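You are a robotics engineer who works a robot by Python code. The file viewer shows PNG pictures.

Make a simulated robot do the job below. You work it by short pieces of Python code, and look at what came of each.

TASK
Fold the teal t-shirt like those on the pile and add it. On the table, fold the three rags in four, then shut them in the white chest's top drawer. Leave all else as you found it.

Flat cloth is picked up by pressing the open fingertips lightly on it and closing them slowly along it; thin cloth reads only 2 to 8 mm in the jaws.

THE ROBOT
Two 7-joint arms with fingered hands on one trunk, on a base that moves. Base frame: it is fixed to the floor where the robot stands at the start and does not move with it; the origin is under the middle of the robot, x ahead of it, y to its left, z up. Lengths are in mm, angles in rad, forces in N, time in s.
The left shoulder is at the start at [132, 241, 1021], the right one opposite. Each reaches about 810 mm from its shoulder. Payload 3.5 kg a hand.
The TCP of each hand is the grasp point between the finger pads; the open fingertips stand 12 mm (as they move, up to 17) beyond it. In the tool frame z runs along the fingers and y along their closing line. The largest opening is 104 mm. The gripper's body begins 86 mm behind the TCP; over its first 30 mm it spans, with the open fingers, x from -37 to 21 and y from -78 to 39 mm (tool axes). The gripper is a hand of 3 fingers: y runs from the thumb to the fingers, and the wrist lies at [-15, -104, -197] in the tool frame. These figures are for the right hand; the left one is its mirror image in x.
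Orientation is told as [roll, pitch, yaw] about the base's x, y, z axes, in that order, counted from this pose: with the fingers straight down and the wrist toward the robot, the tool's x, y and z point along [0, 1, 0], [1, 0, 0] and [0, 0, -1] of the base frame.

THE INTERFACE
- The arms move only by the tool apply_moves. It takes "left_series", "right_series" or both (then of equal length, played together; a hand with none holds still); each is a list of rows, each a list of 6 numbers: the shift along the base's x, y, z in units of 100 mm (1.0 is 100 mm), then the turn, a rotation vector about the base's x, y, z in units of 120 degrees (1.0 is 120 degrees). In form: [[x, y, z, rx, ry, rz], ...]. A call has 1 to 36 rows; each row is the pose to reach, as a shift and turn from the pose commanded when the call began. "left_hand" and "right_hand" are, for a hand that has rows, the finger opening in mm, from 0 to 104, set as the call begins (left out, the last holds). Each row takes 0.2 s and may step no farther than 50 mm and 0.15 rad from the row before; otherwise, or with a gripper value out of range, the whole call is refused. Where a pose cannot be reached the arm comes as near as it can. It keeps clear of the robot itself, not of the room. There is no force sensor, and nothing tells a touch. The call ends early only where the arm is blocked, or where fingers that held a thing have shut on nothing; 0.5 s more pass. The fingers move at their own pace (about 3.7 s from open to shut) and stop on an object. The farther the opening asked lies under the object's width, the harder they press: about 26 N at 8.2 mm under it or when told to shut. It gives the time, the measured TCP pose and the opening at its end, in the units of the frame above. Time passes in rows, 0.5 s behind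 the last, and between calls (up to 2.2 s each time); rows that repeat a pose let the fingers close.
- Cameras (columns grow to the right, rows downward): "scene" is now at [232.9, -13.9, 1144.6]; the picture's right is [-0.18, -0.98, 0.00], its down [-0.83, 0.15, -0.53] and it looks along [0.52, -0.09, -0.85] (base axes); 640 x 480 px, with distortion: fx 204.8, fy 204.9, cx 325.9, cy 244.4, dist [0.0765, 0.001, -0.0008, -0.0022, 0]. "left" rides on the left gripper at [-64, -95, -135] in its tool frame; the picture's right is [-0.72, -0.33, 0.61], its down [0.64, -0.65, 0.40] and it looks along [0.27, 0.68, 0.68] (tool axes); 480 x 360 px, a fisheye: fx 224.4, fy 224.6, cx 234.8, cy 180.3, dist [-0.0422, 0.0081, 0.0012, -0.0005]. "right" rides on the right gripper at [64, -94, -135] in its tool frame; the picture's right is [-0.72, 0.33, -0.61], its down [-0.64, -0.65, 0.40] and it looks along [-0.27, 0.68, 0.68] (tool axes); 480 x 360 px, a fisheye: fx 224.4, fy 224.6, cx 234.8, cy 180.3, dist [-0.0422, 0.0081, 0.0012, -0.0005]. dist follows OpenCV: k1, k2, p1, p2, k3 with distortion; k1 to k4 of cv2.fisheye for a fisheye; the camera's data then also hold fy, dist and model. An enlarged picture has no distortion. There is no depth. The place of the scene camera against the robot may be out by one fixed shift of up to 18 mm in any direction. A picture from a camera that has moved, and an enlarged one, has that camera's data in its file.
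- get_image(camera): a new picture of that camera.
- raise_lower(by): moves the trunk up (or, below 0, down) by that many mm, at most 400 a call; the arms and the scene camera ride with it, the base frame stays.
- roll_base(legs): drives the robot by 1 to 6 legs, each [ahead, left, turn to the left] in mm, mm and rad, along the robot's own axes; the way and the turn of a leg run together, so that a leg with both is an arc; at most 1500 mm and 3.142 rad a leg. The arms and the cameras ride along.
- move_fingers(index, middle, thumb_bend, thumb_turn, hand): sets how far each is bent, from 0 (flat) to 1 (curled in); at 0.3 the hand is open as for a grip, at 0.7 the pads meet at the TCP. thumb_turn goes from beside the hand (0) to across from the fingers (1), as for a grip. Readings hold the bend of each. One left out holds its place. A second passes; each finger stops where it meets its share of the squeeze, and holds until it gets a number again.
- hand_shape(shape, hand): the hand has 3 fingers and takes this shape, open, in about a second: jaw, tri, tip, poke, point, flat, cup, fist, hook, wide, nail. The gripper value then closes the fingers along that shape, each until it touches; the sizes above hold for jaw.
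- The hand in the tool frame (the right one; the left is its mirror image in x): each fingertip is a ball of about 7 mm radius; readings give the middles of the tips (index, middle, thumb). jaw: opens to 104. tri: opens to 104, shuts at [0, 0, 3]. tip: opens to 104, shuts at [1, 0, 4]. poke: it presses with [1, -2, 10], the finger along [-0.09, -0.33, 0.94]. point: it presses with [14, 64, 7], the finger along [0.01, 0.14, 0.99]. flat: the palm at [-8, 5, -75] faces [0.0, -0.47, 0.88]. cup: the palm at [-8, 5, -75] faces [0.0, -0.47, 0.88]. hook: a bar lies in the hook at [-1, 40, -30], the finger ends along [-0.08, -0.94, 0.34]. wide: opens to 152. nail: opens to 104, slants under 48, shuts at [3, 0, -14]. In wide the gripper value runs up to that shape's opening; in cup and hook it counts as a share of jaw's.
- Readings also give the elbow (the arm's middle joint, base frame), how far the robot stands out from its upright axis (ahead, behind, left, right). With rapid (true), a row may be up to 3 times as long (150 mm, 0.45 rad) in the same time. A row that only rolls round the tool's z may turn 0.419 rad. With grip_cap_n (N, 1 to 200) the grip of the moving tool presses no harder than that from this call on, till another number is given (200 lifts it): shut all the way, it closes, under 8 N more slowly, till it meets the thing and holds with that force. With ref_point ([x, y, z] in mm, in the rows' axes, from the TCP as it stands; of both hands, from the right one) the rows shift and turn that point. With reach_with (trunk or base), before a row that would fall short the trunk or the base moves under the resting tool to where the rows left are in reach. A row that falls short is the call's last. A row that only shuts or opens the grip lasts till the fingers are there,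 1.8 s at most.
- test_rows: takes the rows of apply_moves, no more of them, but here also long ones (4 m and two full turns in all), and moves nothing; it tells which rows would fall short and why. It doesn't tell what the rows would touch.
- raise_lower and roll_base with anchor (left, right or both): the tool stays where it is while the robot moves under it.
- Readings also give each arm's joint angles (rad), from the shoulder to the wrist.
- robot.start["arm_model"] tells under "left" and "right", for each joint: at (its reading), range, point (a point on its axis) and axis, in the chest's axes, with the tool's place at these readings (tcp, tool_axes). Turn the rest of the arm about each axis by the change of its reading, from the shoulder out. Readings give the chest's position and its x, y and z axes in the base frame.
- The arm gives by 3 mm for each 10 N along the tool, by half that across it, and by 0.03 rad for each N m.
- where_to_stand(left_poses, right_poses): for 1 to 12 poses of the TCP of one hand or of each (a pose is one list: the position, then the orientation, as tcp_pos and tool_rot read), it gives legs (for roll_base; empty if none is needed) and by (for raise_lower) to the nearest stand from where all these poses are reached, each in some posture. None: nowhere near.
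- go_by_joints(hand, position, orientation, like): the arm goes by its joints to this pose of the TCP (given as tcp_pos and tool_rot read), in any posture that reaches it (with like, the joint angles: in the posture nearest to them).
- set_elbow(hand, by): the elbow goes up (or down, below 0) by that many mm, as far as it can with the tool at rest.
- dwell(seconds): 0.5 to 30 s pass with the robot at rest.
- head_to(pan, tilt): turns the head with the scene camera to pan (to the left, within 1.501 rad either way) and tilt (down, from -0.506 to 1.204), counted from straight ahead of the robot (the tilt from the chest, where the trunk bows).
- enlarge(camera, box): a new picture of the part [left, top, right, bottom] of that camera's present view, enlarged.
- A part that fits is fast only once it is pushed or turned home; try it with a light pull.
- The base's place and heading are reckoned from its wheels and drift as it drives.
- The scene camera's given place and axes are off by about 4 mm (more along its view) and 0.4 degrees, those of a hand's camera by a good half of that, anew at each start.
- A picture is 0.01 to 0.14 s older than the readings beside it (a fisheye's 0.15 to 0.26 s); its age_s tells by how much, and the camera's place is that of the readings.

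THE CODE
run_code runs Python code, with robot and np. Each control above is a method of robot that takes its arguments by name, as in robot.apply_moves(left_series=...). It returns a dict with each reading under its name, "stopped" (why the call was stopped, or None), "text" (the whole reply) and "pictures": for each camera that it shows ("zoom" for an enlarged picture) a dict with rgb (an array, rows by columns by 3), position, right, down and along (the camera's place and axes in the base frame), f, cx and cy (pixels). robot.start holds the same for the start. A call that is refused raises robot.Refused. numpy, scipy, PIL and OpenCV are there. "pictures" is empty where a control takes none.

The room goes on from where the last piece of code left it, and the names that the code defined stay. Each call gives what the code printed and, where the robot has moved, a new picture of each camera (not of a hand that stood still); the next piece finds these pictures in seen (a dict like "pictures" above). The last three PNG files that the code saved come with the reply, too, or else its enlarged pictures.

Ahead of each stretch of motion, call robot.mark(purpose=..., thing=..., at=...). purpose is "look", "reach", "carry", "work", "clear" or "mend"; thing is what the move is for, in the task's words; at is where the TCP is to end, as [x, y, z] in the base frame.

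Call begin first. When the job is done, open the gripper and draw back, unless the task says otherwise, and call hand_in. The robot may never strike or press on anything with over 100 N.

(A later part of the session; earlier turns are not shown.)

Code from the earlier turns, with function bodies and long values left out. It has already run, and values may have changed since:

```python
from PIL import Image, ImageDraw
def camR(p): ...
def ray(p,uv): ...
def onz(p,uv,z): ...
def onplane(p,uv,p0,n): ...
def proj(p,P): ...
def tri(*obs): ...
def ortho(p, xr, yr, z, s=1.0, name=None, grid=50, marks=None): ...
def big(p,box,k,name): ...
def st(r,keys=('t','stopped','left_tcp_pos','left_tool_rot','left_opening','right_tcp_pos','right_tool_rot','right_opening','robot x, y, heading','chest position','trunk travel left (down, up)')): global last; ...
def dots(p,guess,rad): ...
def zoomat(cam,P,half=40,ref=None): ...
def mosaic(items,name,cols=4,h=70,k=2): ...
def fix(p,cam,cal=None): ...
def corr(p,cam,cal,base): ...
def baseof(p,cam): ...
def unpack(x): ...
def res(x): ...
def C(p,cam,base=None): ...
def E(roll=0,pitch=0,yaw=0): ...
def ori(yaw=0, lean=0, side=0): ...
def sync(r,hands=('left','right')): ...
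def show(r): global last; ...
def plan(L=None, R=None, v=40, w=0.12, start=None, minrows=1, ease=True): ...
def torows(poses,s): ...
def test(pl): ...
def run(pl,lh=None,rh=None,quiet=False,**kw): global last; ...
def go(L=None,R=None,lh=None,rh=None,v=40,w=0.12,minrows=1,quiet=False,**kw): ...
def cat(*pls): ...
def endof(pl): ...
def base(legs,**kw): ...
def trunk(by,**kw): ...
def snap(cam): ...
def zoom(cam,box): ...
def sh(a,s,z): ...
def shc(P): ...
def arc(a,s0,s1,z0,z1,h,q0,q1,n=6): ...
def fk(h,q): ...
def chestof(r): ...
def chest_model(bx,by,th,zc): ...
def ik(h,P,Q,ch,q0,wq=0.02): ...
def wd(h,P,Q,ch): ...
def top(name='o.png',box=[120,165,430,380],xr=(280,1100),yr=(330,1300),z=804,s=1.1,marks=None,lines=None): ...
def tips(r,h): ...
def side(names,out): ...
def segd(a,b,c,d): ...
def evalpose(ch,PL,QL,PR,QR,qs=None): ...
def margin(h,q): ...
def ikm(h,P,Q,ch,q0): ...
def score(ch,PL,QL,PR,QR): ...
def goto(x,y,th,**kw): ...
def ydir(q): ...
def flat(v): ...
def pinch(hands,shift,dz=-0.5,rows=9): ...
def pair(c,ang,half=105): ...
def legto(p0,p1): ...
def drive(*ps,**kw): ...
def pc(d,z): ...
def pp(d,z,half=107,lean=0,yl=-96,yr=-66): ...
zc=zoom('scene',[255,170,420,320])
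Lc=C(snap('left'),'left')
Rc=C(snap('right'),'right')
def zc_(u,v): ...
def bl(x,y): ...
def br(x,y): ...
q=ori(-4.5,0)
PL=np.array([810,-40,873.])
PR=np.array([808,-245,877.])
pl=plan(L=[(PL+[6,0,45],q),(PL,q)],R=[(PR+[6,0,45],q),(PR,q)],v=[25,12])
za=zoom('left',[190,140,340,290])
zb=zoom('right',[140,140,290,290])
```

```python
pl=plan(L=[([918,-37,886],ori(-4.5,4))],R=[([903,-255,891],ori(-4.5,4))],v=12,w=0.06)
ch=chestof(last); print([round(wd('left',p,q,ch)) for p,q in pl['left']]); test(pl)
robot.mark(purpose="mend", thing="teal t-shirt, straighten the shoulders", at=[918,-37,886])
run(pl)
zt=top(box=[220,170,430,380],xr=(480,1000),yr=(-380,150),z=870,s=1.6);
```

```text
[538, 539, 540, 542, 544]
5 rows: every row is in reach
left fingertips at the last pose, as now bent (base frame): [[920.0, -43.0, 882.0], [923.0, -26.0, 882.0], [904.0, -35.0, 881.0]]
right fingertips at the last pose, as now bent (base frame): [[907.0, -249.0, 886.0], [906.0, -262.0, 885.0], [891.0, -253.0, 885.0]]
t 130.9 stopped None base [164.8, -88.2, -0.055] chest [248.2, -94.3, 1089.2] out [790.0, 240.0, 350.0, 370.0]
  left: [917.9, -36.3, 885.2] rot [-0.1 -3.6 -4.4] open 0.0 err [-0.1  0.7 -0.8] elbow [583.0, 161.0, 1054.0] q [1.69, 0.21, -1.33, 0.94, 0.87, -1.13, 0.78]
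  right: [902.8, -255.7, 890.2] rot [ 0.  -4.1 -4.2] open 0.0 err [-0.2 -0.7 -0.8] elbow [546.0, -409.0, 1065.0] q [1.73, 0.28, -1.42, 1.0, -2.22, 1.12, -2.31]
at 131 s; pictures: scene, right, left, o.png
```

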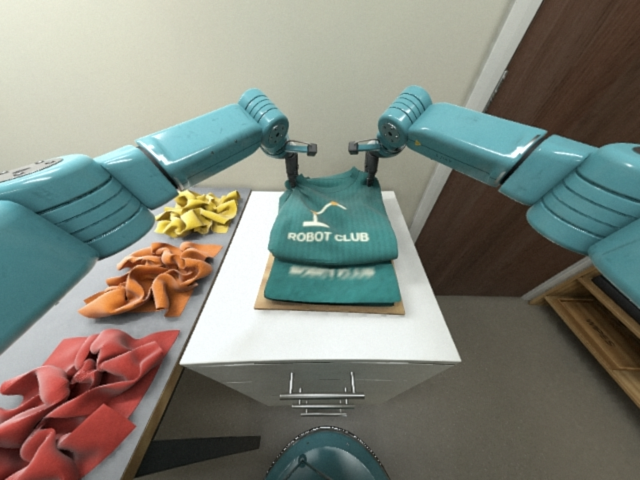

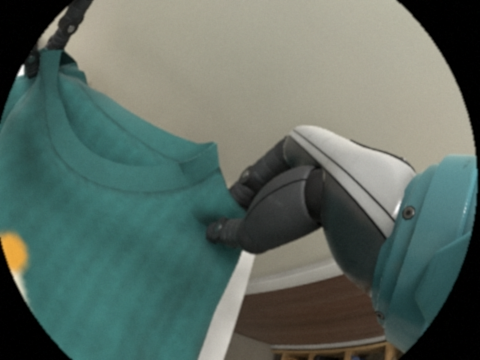

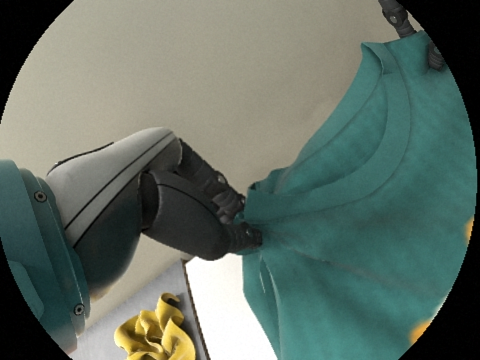

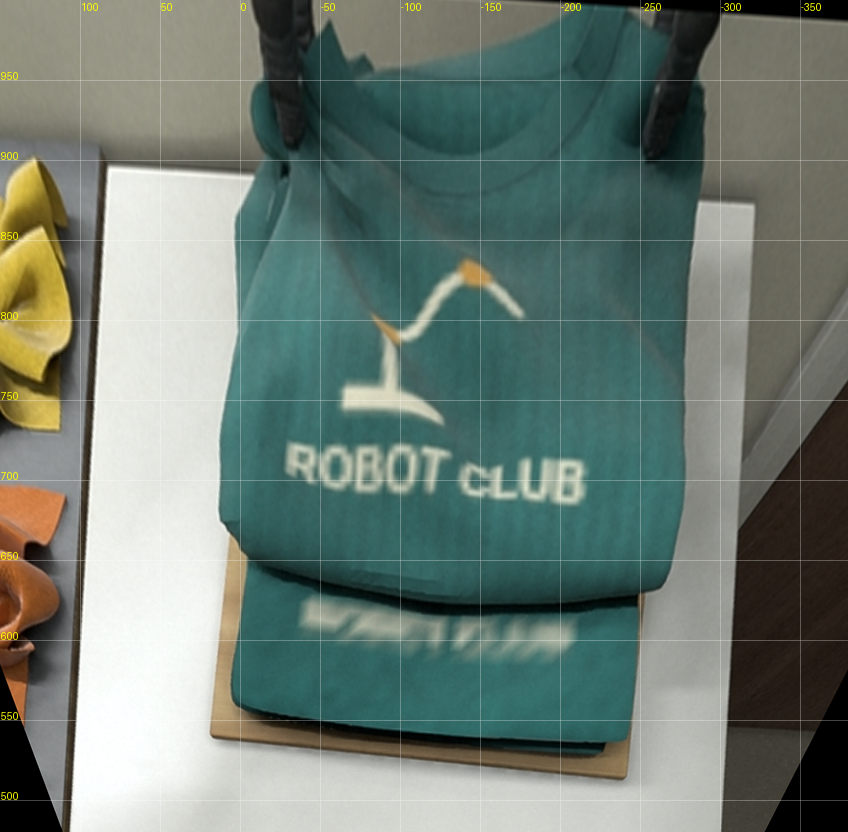

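```python
robot.mark(purpose="mend", thing="teal t-shirt, draw the fold to the pile's edge", at=[668,-25,925])
go(L=[([920,-36,888],None)],R=[([905,-255,892],None)],lh=30,rh=30,minrows=5)
q=ori(-4.5,14)
pl=plan(L=[([918,-34,935],ori(-4.5,4)),([790,-28,950],ori(-4.5,10)),([672,-24,925],q)],R=[([903,-255,940],ori(-4.5,4)),([775,-245,950],ori(-4.5,10)),([650,-232,925],q)],v=[18,35,30]); test(pl); run(pl,lh=56,rh=56)
Lc=C(snap('left'),'left');Rc=C(snap('right'),'right');Sc=C(snap('scene'),'scene')
ortho(Lc,(520,1000),(-320,50),862,1.7,'a.png');ortho(Rc,(520,1000),(-320,50),862,1.7,'b.png');side(['a.png','b.png'],'o.png')
```

```text
t 133.1 stopped None base [164.8, -88.2, -0.055] chest [248.4, -94.1, 1089.1] out [810.0, 240.0, 350.0, 360.0]
  left: [920.5, -34.5, 887.7] rot [-0.1 -3.7 -4.3] open 28.2 err [ 0.5  1.5 -0.3] elbow [584.0, 160.0, 1056.0] q [1.7, 0.2, -1.33, 0.92, 0.87, -1.13, 0.76]
  right: [904.6, -255.3, 891.1] rot [ 0.  -4.  -4.2] open 28.2 err [-0.4 -0.3 -0.9] elbow [547.0, -407.0, 1065.0] q [1.74, 0.27, -1.42, 0.99, -2.21, 1.12, -2.32]
11 rows: every row is in reach
left fingertips at the last pose, as now bent (base frame): [[694.0, -30.0, 926.0], [695.0, -13.0, 926.0], [652.0, -21.0, 916.0]]
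right fingertips at the last pose, as now bent (base frame): [[673.0, -228.0, 925.0], [671.0, -245.0, 925.0], [628.0, -231.0, 915.0]]
t 136.1 stopped None base [164.8, -88.2, -0.055] chest [248.1, -94.1, 1090.3] out [560.0, 240.0, 460.0, 470.0]
  left: [672.0, -22.6, 924.9] rot [ -0.3 -13.8  -4.3] open 54.4 err [ 0.   1.4 -0.1] elbow [550.0, 280.0, 1046.0] q [1.64, 0.61, -1.38, 2.34, 0.63, -1.77, 1.52]
  right: [650.4, -232.6, 923.4] rot [  0.  -13.9  -4.2] open 54.1 err [ 0.4 -0.6 -1.6] elbow [495.0, -515.0, 1064.0] q [1.71, 0.67, -1.45, 2.39, -2.48, 1.75, -1.55]
at 136 s; pictures: scene, right, left, o.png
```

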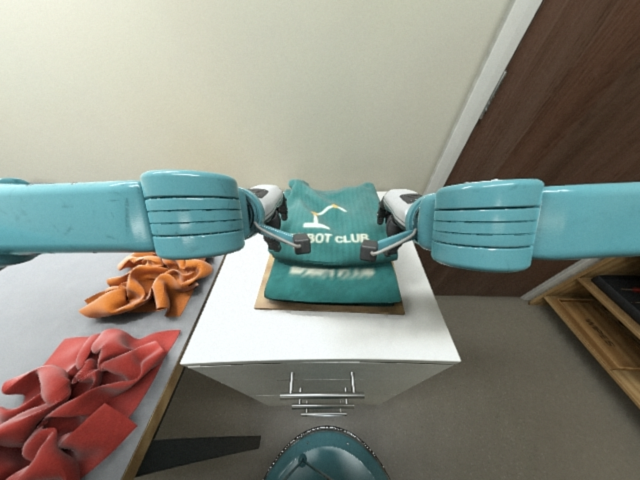

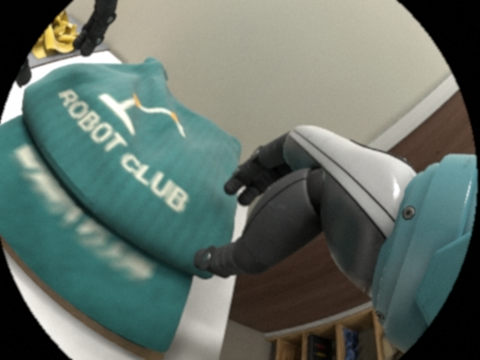

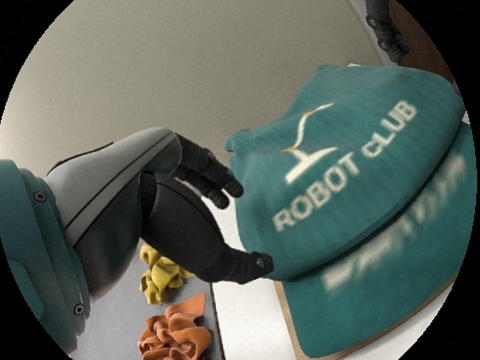

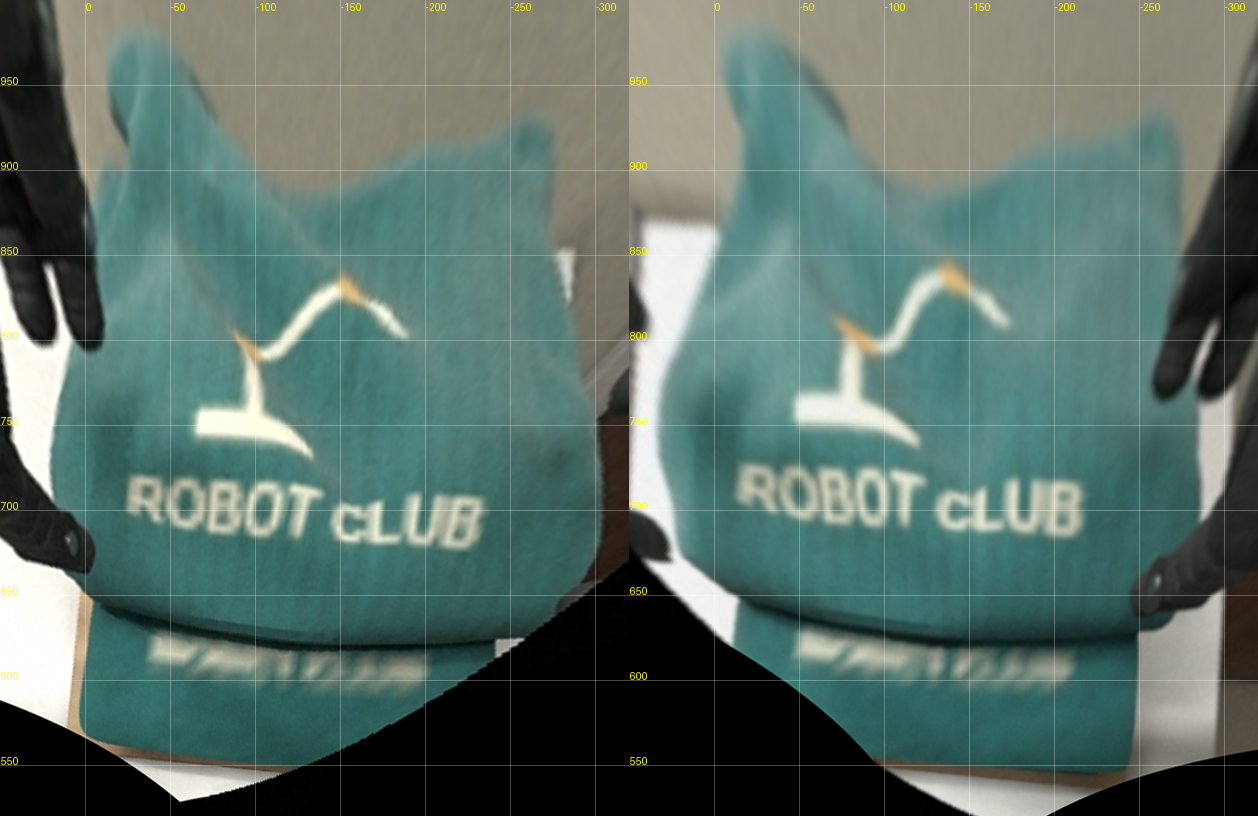

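```python
pl=plan(L=[([668,-26,864],q)],R=[([647,-230,865],q)],v=14); test(pl)
robot.mark(purpose="mend", thing="teal t-shirt, draw the fold to the pile's edge", at=[668,-26,864])
run(pl)
pinch(['left','right'],-6,dz=-2,rows=10)
za=zoom('left',[170,140,340,310]); zb=zoom('right',[140,140,310,310])
Image.fromarray(za['rgb']).save('a.png');Image.fromarray(zb['rgb']).save('b.png');side(['a.png','b.png'],'ab.png')
```

```text
5 rows: every row is in reach
left fingertips at the last pose, as now bent (base frame): [[703.0, -33.0, 868.0], [704.0, -16.0, 868.0], [634.0, -22.0, 852.0]]
right fingertips at the last pose, as now bent (base frame): [[681.0, -227.0, 868.0], [681.0, -244.0, 869.0], [613.0, -228.0, 852.0]]
t 137.6 stopped None base [164.8, -88.2, -0.055] chest [247.7, -94.0, 1089.7] out [560.0, 240.0, 450.0, 460.0]
  left: [667.8, -24.5, 864.6] rot [ -0.3 -13.8  -4.3] open 55.0 err [-0.2  1.5  0.6] elbow [543.0, 281.0, 1014.0] q [1.53, 0.62, -1.5, 2.33, 0.44, -1.7, 1.57]
  right: [646.9, -229.9, 865.8] rot [  0.  -13.9  -4.1] open 54.7 err [-0.1  0.1  0.8] elbow [491.0, -514.0, 1031.0] q [1.6, 0.67, -1.58, 2.38, -2.67, 1.7, -1.5]
t 142.3 stopped None base [164.8, -88.2, -0.055] chest [247.9, -94.0, 1089.6] out [540.0, 240.0, 450.0, 460.0]
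  left: [663.7, -23.9, 865.2] rot [ -0.4 -14.1  -4.2] open 0.6 err [1.7 1.6 3.2] elbow [543.0, 281.0, 1013.0] q [1.53, 0.62, -1.5, 2.35, 0.44, -1.72, 1.58]
  right: [643.1, -230.4, 865.7] rot [  0.  -14.4  -4.2] open 0.0 err [ 2.1 -0.9  2.7] elbow [491.0, -515.0, 1030.0] q [1.6, 0.67, -1.58, 2.4, -2.69, 1.72, -1.48]
left [[-7.2, 7.2, 4.9], [6.4, 6.3, 4.5], [-1.2, -12.5, 2.7]]
right [[6.7, 5.9, 5.4], [-14.1, 5.4, 5.3], [-0.4, -13.4, 3.1]]
at 143 s; pictures: scene, right, left, ab.png
```

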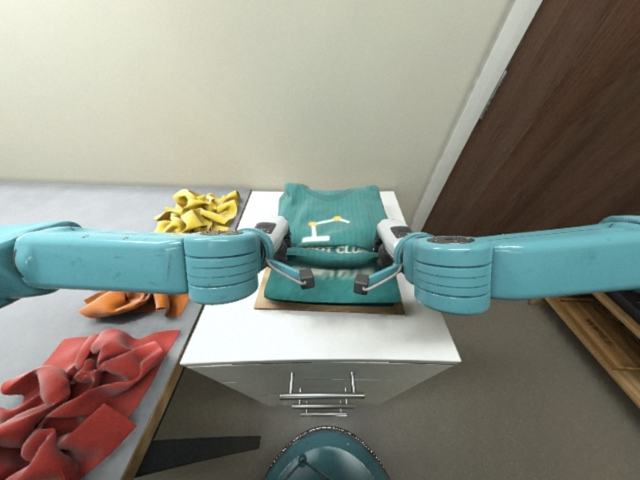

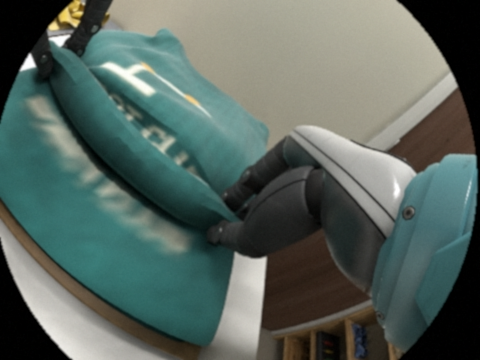

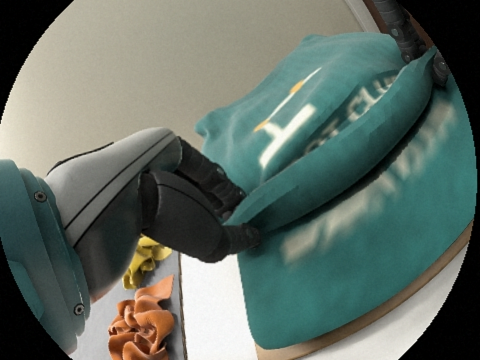

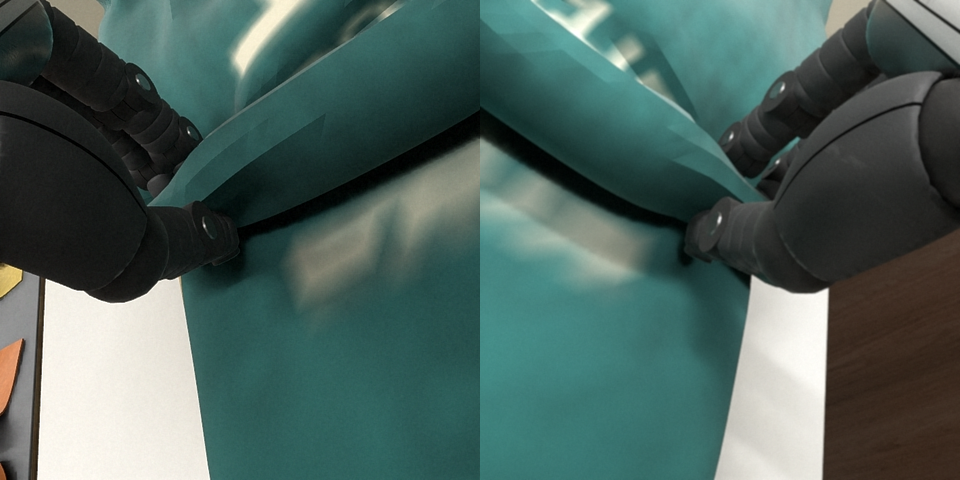

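```python
robot.mark(purpose="mend", thing="teal t-shirt, draw the fold to the pile's edge", at=[607,-21,874])
go(L=[([662,-24,876],ori(-4.5,18))],R=[([641,-231,876],ori(-4.5,16))],v=8,quiet=True)
base([[-55,1,0]])
zt=top(box=[220,170,430,380],xr=(480,1000),yr=(-380,150),z=870,s=1.6);
```

```text
t 144.9 stopped None base [105.5, -85.0, -0.063] chest [193.1, -89.7, 1089.5] out [530.0, 240.0, 450.0, 460.0]
  left: [607.2, -18.3, 875.6] rot [ -0.3 -17.8  -4.2] open 0.6 err [0. 0. 0.] elbow [488.0, 286.0, 1013.0] q [1.53, 0.62, -1.52, 2.39, 0.37, -1.75, 1.6]
  right: [585.7, -226.9, 875.4] rot [  0.  -15.9  -4.2] open 0.0 err [0. 0. 0.] elbow [436.0, -511.0, 1033.0] q [1.61, 0.67, -1.58, 2.43, -2.7, 1.74, -1.48]
at 145 s; pictures: scene, right, left, o.png
```

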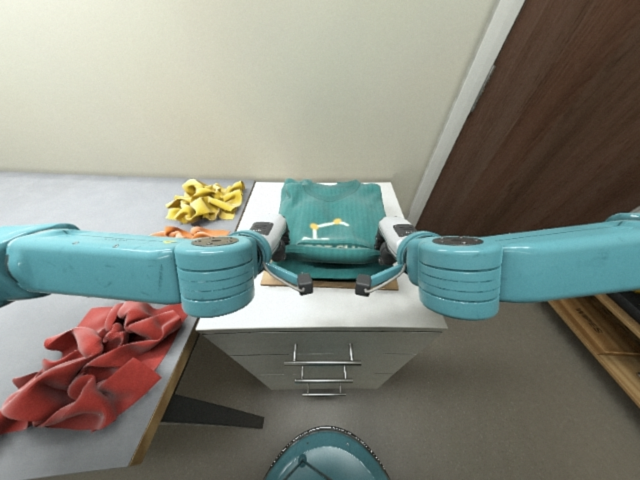

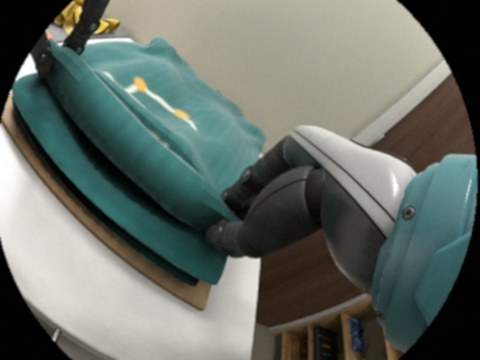

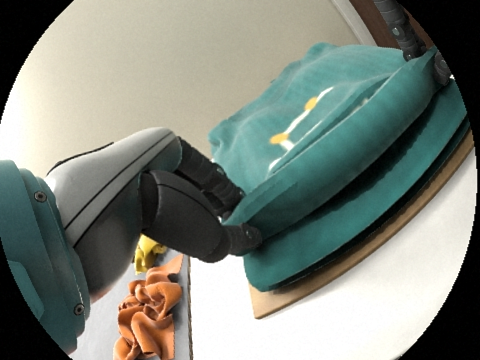

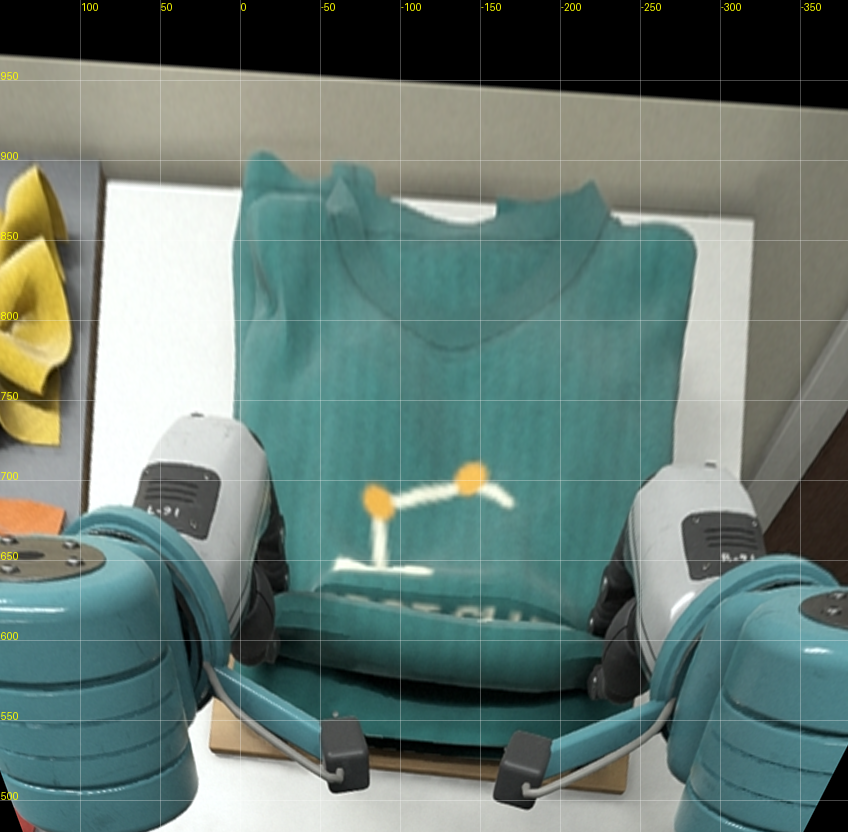

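```python
robot.mark(purpose="clear", thing="teal t-shirt", at=[620,10,960])
go(L=[([601,-18,878],None)],R=[([581,-226,878],None)],lh=44,rh=44,minrows=7,quiet=True)
pl=plan(L=[([602,-14,915],ori(-4.5,14)),([630,40,975],ori(-10,10))],R=[([584,-228,915],ori(-4.5,12)),([610,-270,975],ori(0,10))],v=[14,25]); test(pl); run(pl)
zt=top(box=[220,150,430,340],xr=(480,1000),yr=(-380,150),z=872,s=1.6);
Image.fromarray(zt['rgb']).resize((1280,960),Image.BICUBIC).save('zc.png')
```

```text
7 rows: every row is in reach
left fingertips at the last pose, as now bent (base frame): [[659.0, 29.0, 977.0], [662.0, 45.0, 977.0], [601.0, 45.0, 968.0]]
right fingertips at the last pose, as now bent (base frame): [[639.0, -264.0, 976.0], [639.0, -281.0, 976.0], [581.0, -270.0, 967.0]]
t 149.2 stopped None base [105.2, -85.0, -0.063] chest [192.8, -89.8, 1088.8] out [580.0, 240.0, 520.0, 510.0]
  left: [629.9, 39.7, 975.5] rot [ -0.3 -10.2  -9.9] open 45.4 err [-0.1 -0.3  0.5] elbow [458.0, 345.0, 1073.0] q [1.71, 0.85, -1.19, 2.31, 0.93, -1.6, 1.23]
  right: [609.2, -270.0, 975.6] rot [  0.  -10.3  -0.2] open 45.1 err [-0.8  0.   0.6] elbow [406.0, -550.0, 1090.0] q [1.81, 0.84, -1.3, 2.32, -2.2, 1.61, -1.81]
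at 149 s; pictures: scene, right, left, o.png, zc.png
```

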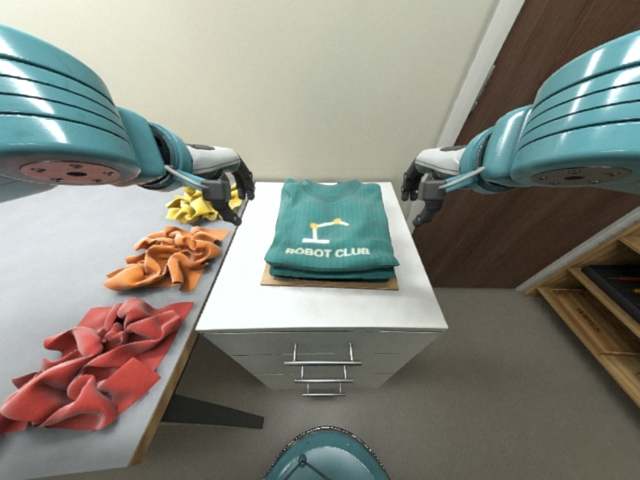

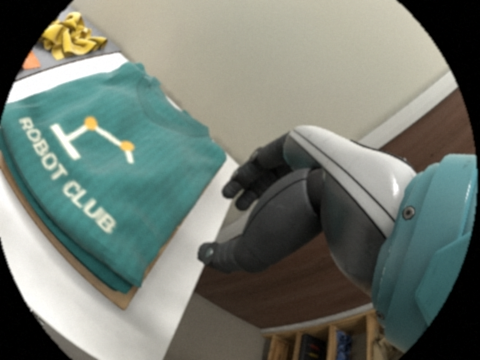

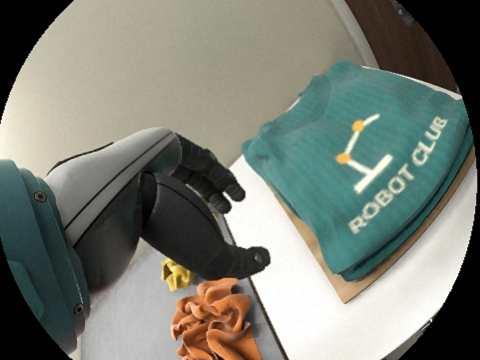

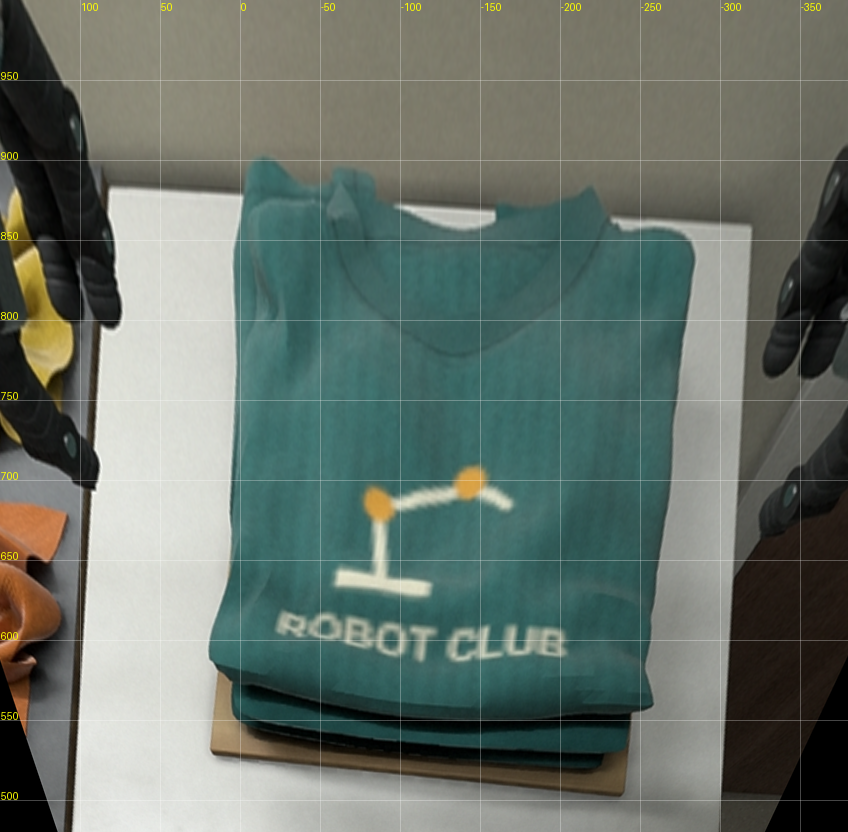

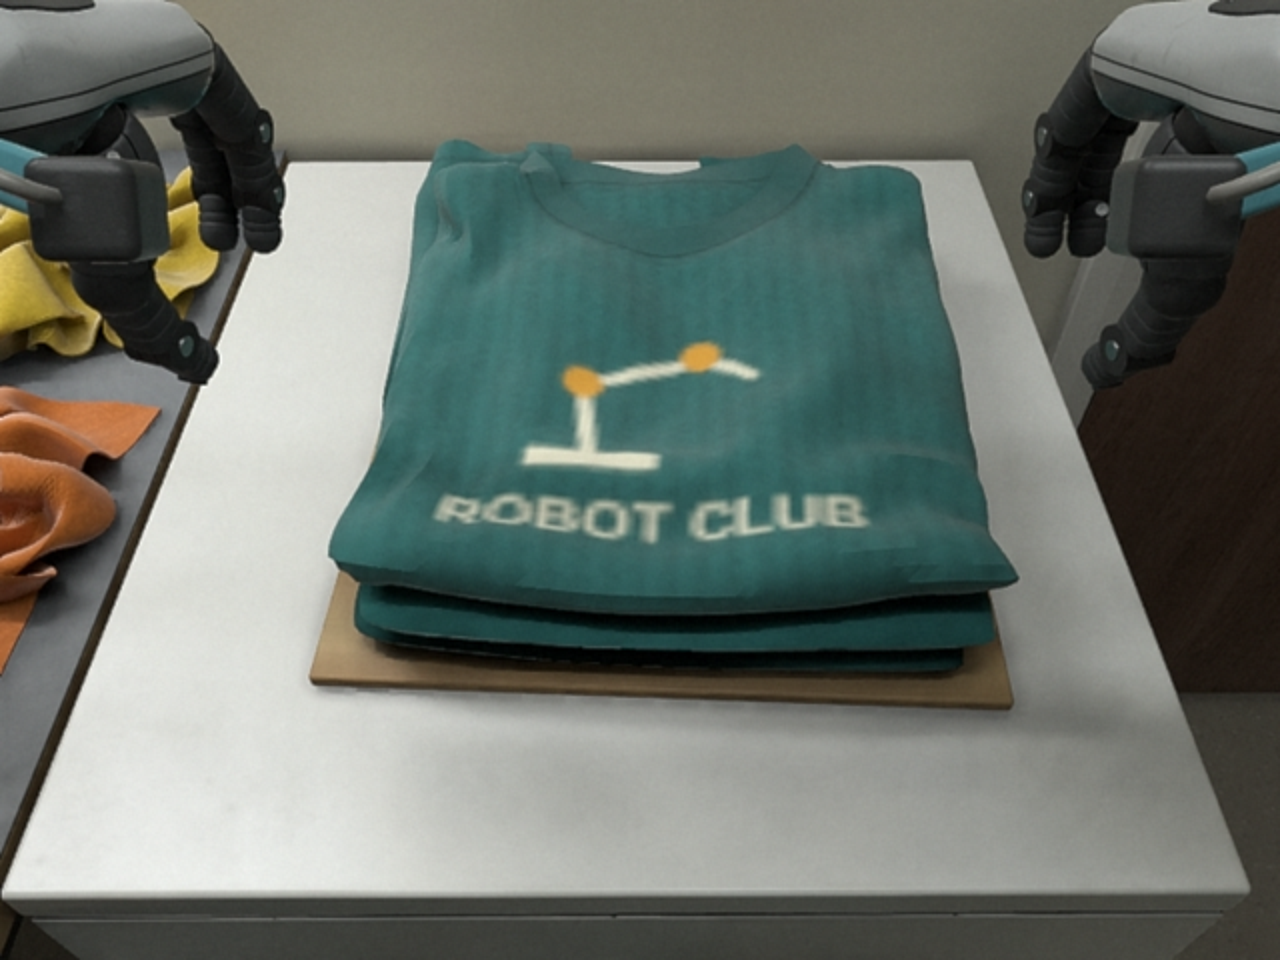

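```python
zh1=zoom('scene',[190,310,460,420]); 
zr1=zoom('scene',[0,280,220,445]); zo1=zoom('scene',[90,205,240,315]); zy1=zoom('scene',[150,160,260,240])
```

```text
at 149 s; pictures: 266_zoom.png, 268_zoom.png, 270_zoom.png
```

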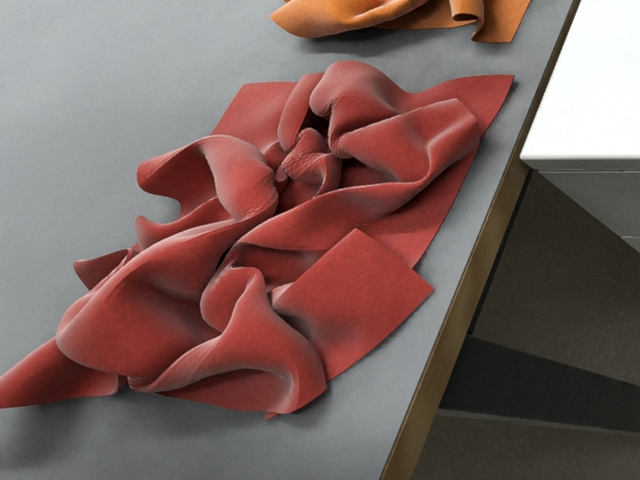

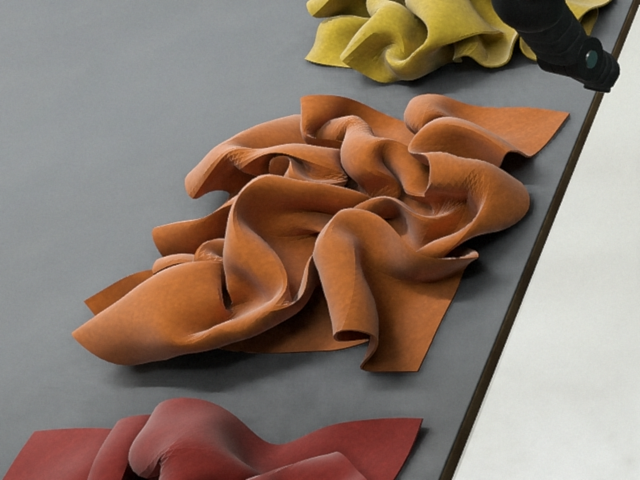

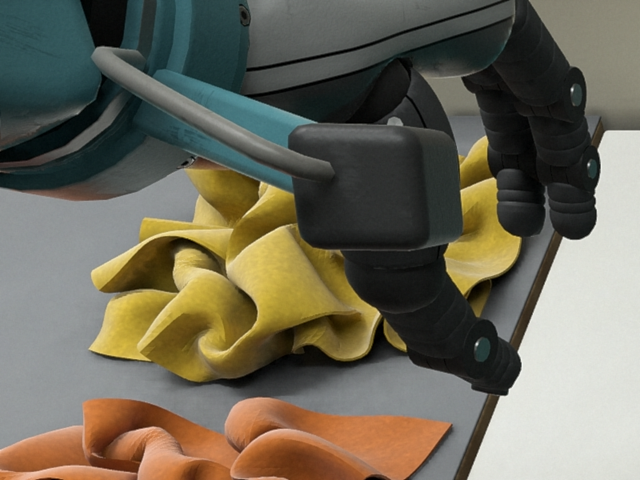

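```python
robot.mark(purpose="reach", thing="red rag, two corners", at=[530,350,900])
trunk(80)
drive((30,270,-0.035))
zt=top(box=[230,150,420,370],xr=(300,1020),yr=(80,450),z=815,s=1.6);
Image.fromarray(zt['rgb']).resize((1280,960),Image.BICUBIC).save('zc.png')
```

```text
t 150.7 stopped None base [105.2, -85.0, -0.063] chest [164.5, -88.0, 1168.5] out [580.0, 240.0, 490.0, 510.0]
  left: [630.3, 39.8, 1054.2] rot [ -0.2 -10.2  -9.9] open 45.4 err [0. 0. 0.] elbow [442.0, 310.0, 1081.0] q [1.31, 0.68, -0.83, 2.21, 0.77, -1.76, 0.98]
  right: [610.2, -270.2, 1053.7] rot [  0.  -10.2  -0.2] open 45.1 err [0. 0. 0.] elbow [385.0, -541.0, 1156.0] q [1.65, 0.8, -1.24, 2.21, -2.25, 1.59, -1.9]
t 153.3 stopped None base [31.2, 274.9, -0.034] chest [87.2, 272.0, 1168.6] out [580.0, 240.0, 490.0, 510.0]
  left: [549.2, 413.3, 1055.0] rot [ -0.2 -10.2  -8.2] open 45.4 err [0. 0. 0.] elbow [354.0, 677.0, 1082.0] q [1.31, 0.68, -0.83, 2.2, 0.77, -1.76, 0.98]
  right: [538.2, 103.1, 1055.2] rot [  0.  -10.3   1.5] open 45.1 err [0. 0. 0.] elbow [322.0, -174.0, 1157.0] q [1.65, 0.8, -1.24, 2.21, -2.25, 1.59, -1.9]
at 153 s; pictures: scene, right, left, o.png, zc.png
```

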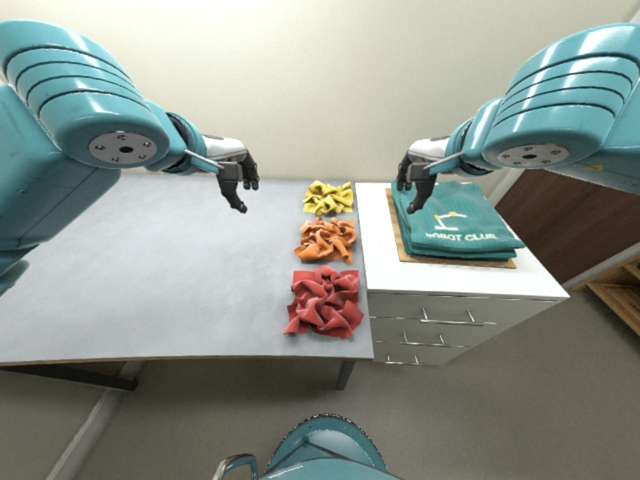

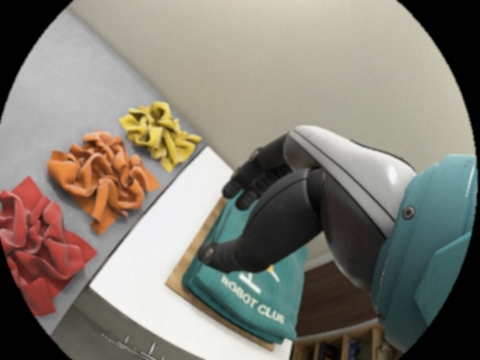

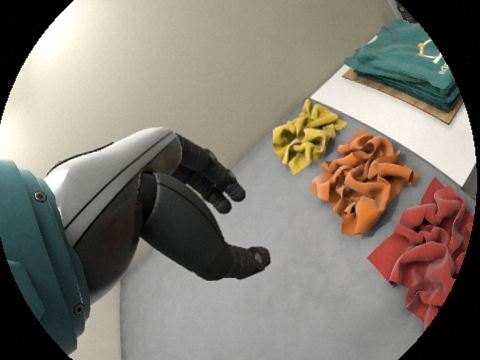

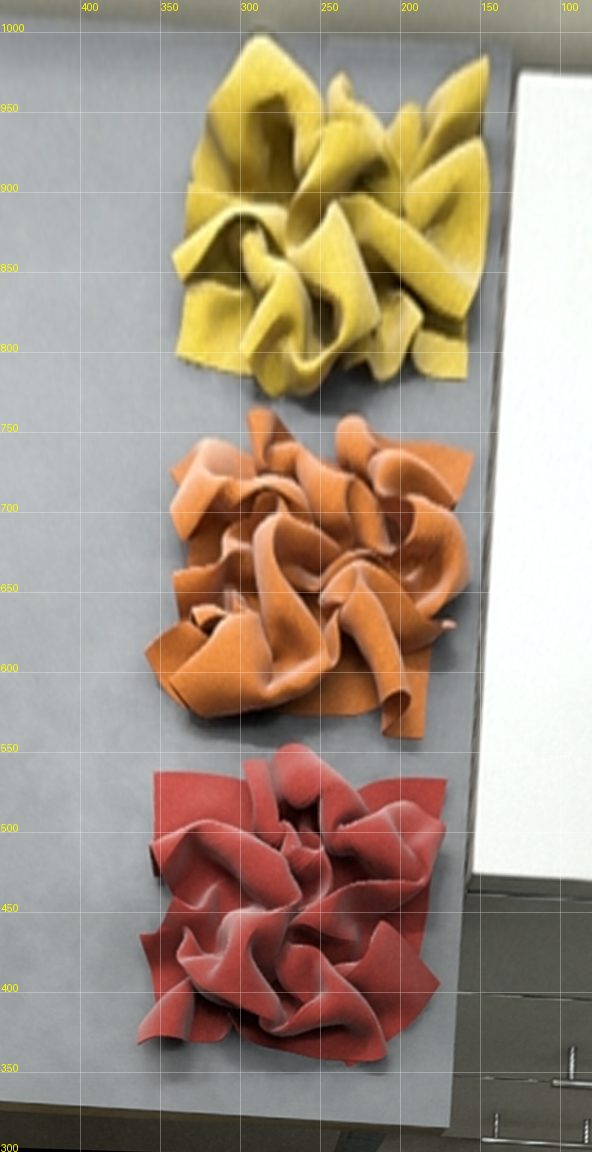

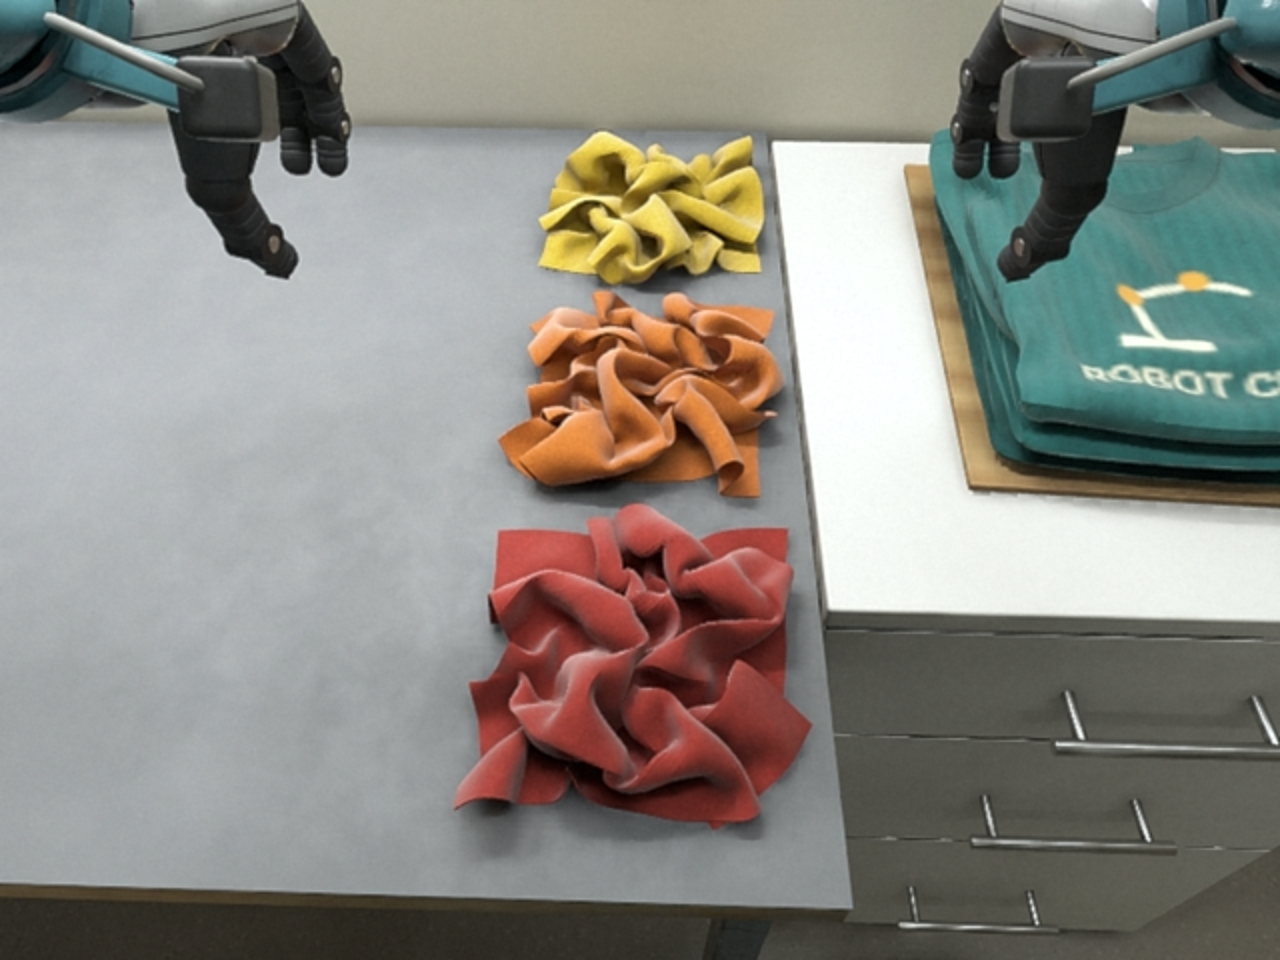

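```python
zs_=zoom('scene',[272,255,380,345]); zl_=zoom('left',[360,165,480,335]); zr_=zoom('right',[0,165,130,325])
Image.fromarray(zs_['rgb']).resize((1280,960),Image.BICUBIC).save('zc.png')
Image.fromarray(zl_['rgb']).resize((720,720),Image.BICUBIC).save('a.png');Image.fromarray(zr_['rgb']).resize((720,720),Image.BICUBIC).save('b.png');side(['a.png','b.png'],'ab.png')
ortho(zs_,(330,590),(130,400),803,3.5,'o.png',grid=25);
```

```text
at 153 s; pictures: zc.png, ab.png, o.png
```

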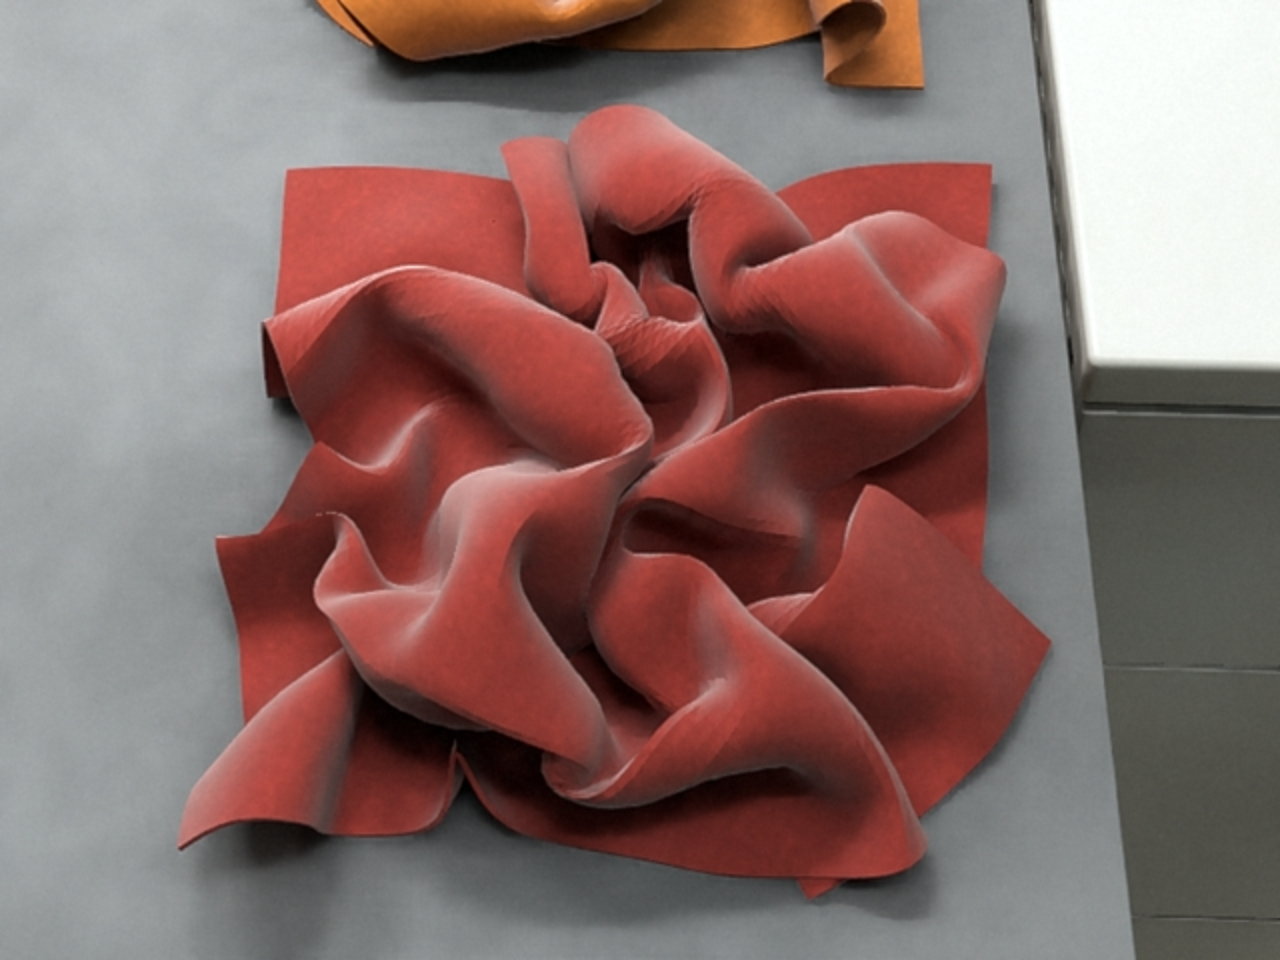

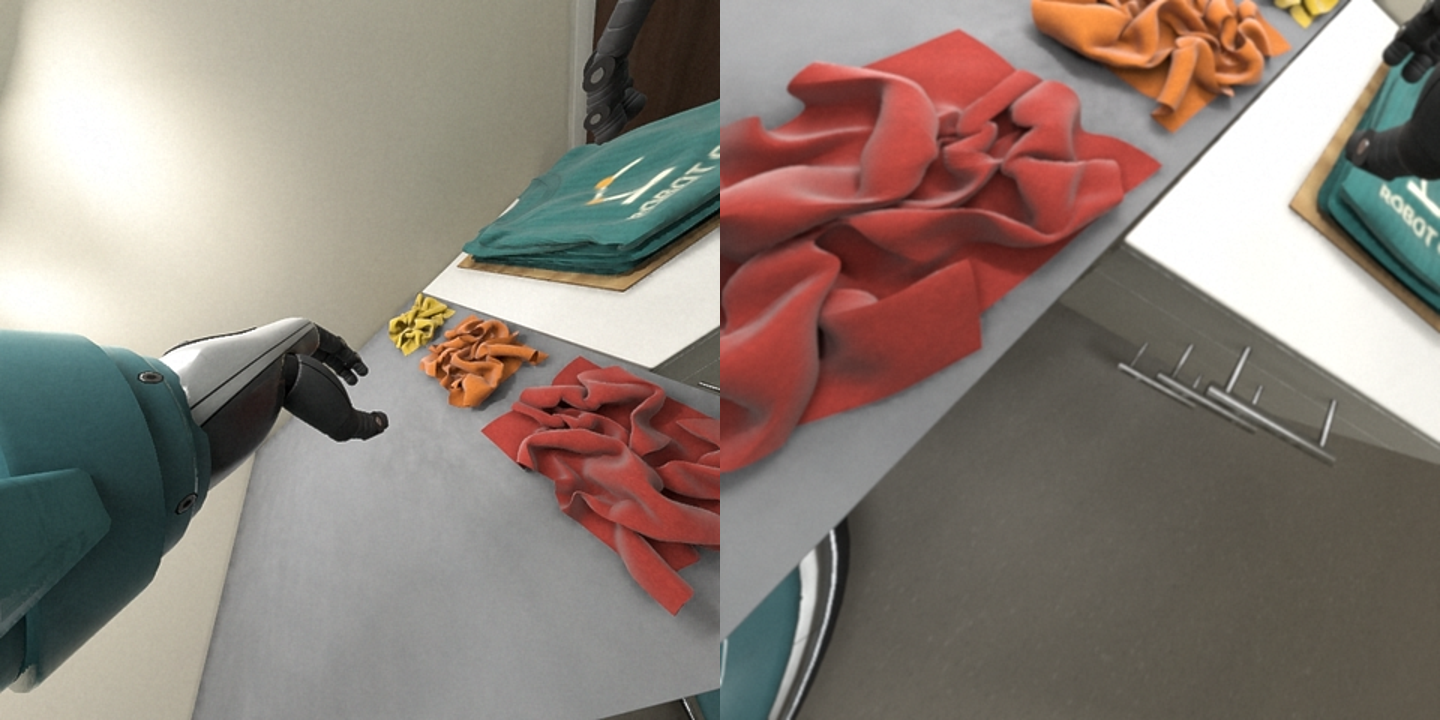

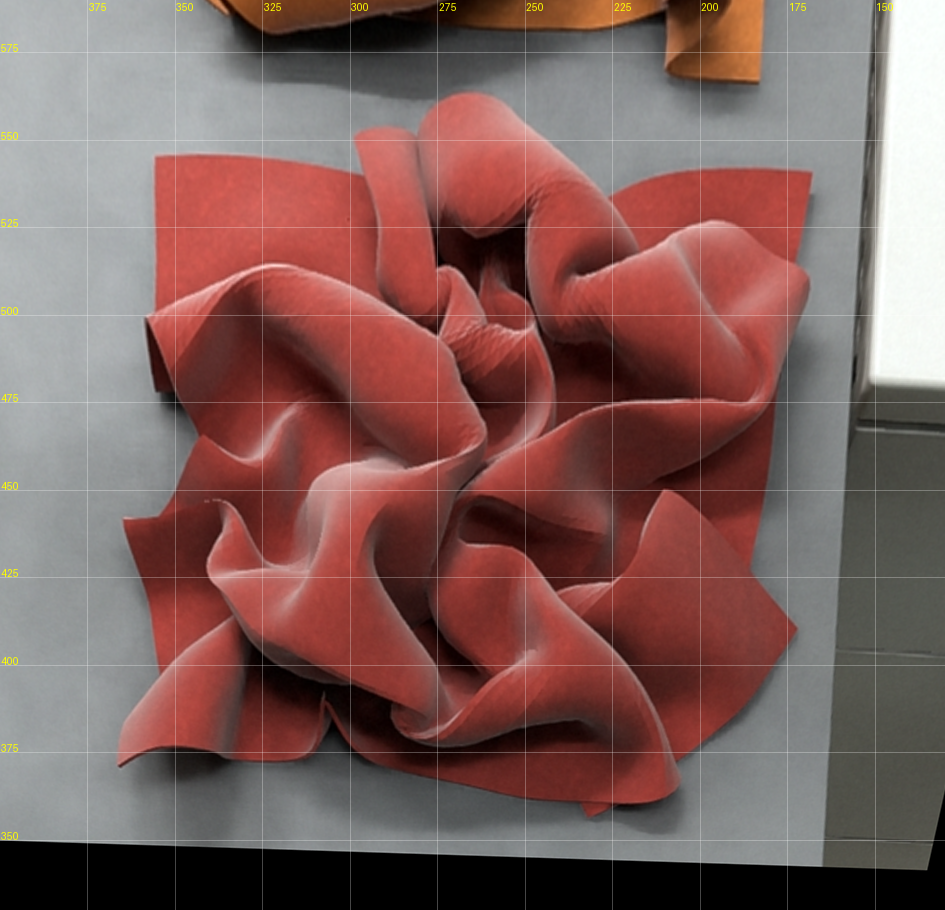

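```python
def k_(uv,k,dx=0): return ((uv[0]-dx+.5)/k-.5,(uv[1]+.5)/k-.5)
for n,a,b,c in [('FL',(287,170),(482,431),(958,30)),('FR',(991,164),(580,356),(1161,162)),('NR',(1050,641),None,(981,349)),('NL',(180,849),(673,615),None),('fold R',(1004,262),None,(1123,200)),('fold R2',(895,212),None,(1112,160)),('fold L',(264,322),(520,452),(812,64))]:
    o=[(zs_,k_(a,2))]+([(zl_,k_(b,1.5))] if b else [])+([(zr_,k_(c,1.5,720))] if c else [])
    print(n,tri(*o))
```

```text
FL (array([542.7, 355. , 804.8]), array([1. , 1.5, 0.8]))
FR (array([536.1, 171.3, 810.5]), array([1.6, 1.4, 1.9]))
NR (array([409.8, 172.5, 804.6]), array([0.2, 0.2]))
NL (array([361.7, 361.7, 830.2]), array([1.1, 1.1]))
fold R (array([498.4, 172.9, 822.9]), array([0.2, 0.2]))
fold R2 (array([516. , 199.5, 821.7]), array([1.8, 1.8]))
fold L (array([480.4, 347.8, 840.8]), array([4.9, 6.3, 1.8]))
at 153 s; pictures: none, as the robot has not moved
```

```python
qL=ori(-14,0); qR=ori(14,0)
PL=np.array([529.5,338,810.]); PR=np.array([530,186,810.])
pl=plan(L=[(PL+[4,4,70],qL),(PL,qL)],R=[(PR+[6,-4,70],qR),(PR,qR)],v=[40,14]); test(pl)
robot.mark(purpose="reach", thing="red rag, two corners", at=list(PL))
run(pl,lh=28,rh=28)
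def handzooms(name='ab.png'):
    global za,zb
    za=zoom('left',[175,145,325,295]); zb=zoom('right',[150,145,300,295])
    Image.fromarray(za['rgb']).save('a.png');Image.fromarray(zb['rgb']).save('b.png');side(['a.png','b.png'],name)
handzooms()
```

```text
11 rows: every row is in reach
left fingertips at the last pose, as now bent (base frame): [[557.0, 324.0, 806.0], [561.0, 341.0, 806.0], [501.0, 345.0, 808.0]]
right fingertips at the last pose, as now bent (base frame): [[557.0, 199.0, 806.0], [561.0, 182.0, 806.0], [501.0, 179.0, 807.0]]
t 155.9 stopped None base [31.1, 275.3, -0.034] chest [86.4, 272.1, 1168.6] out [560.0, 240.0, 440.0, 440.0]
  left: [529.6, 337.6, 812.0] rot [ -0.2  -0.3 -14.1] open 27.5 err [ 0.1 -0.4  2. ] elbow [320.0, 633.0, 978.0] q [0.94, 0.52, -1.16, 1.93, 0.38, -1.38, 1.0]
  right: [530.6, 186.1, 812.9] rot [ 0.  -0.1 14.1] open 28.2 err [0.6 0.1 2.9] elbow [336.0, -114.0, 1045.0] q [1.27, 0.57, -1.54, 1.89, -2.61, 1.2, -1.94]
at 156 s; pictures: scene, right, left, ab.png
```

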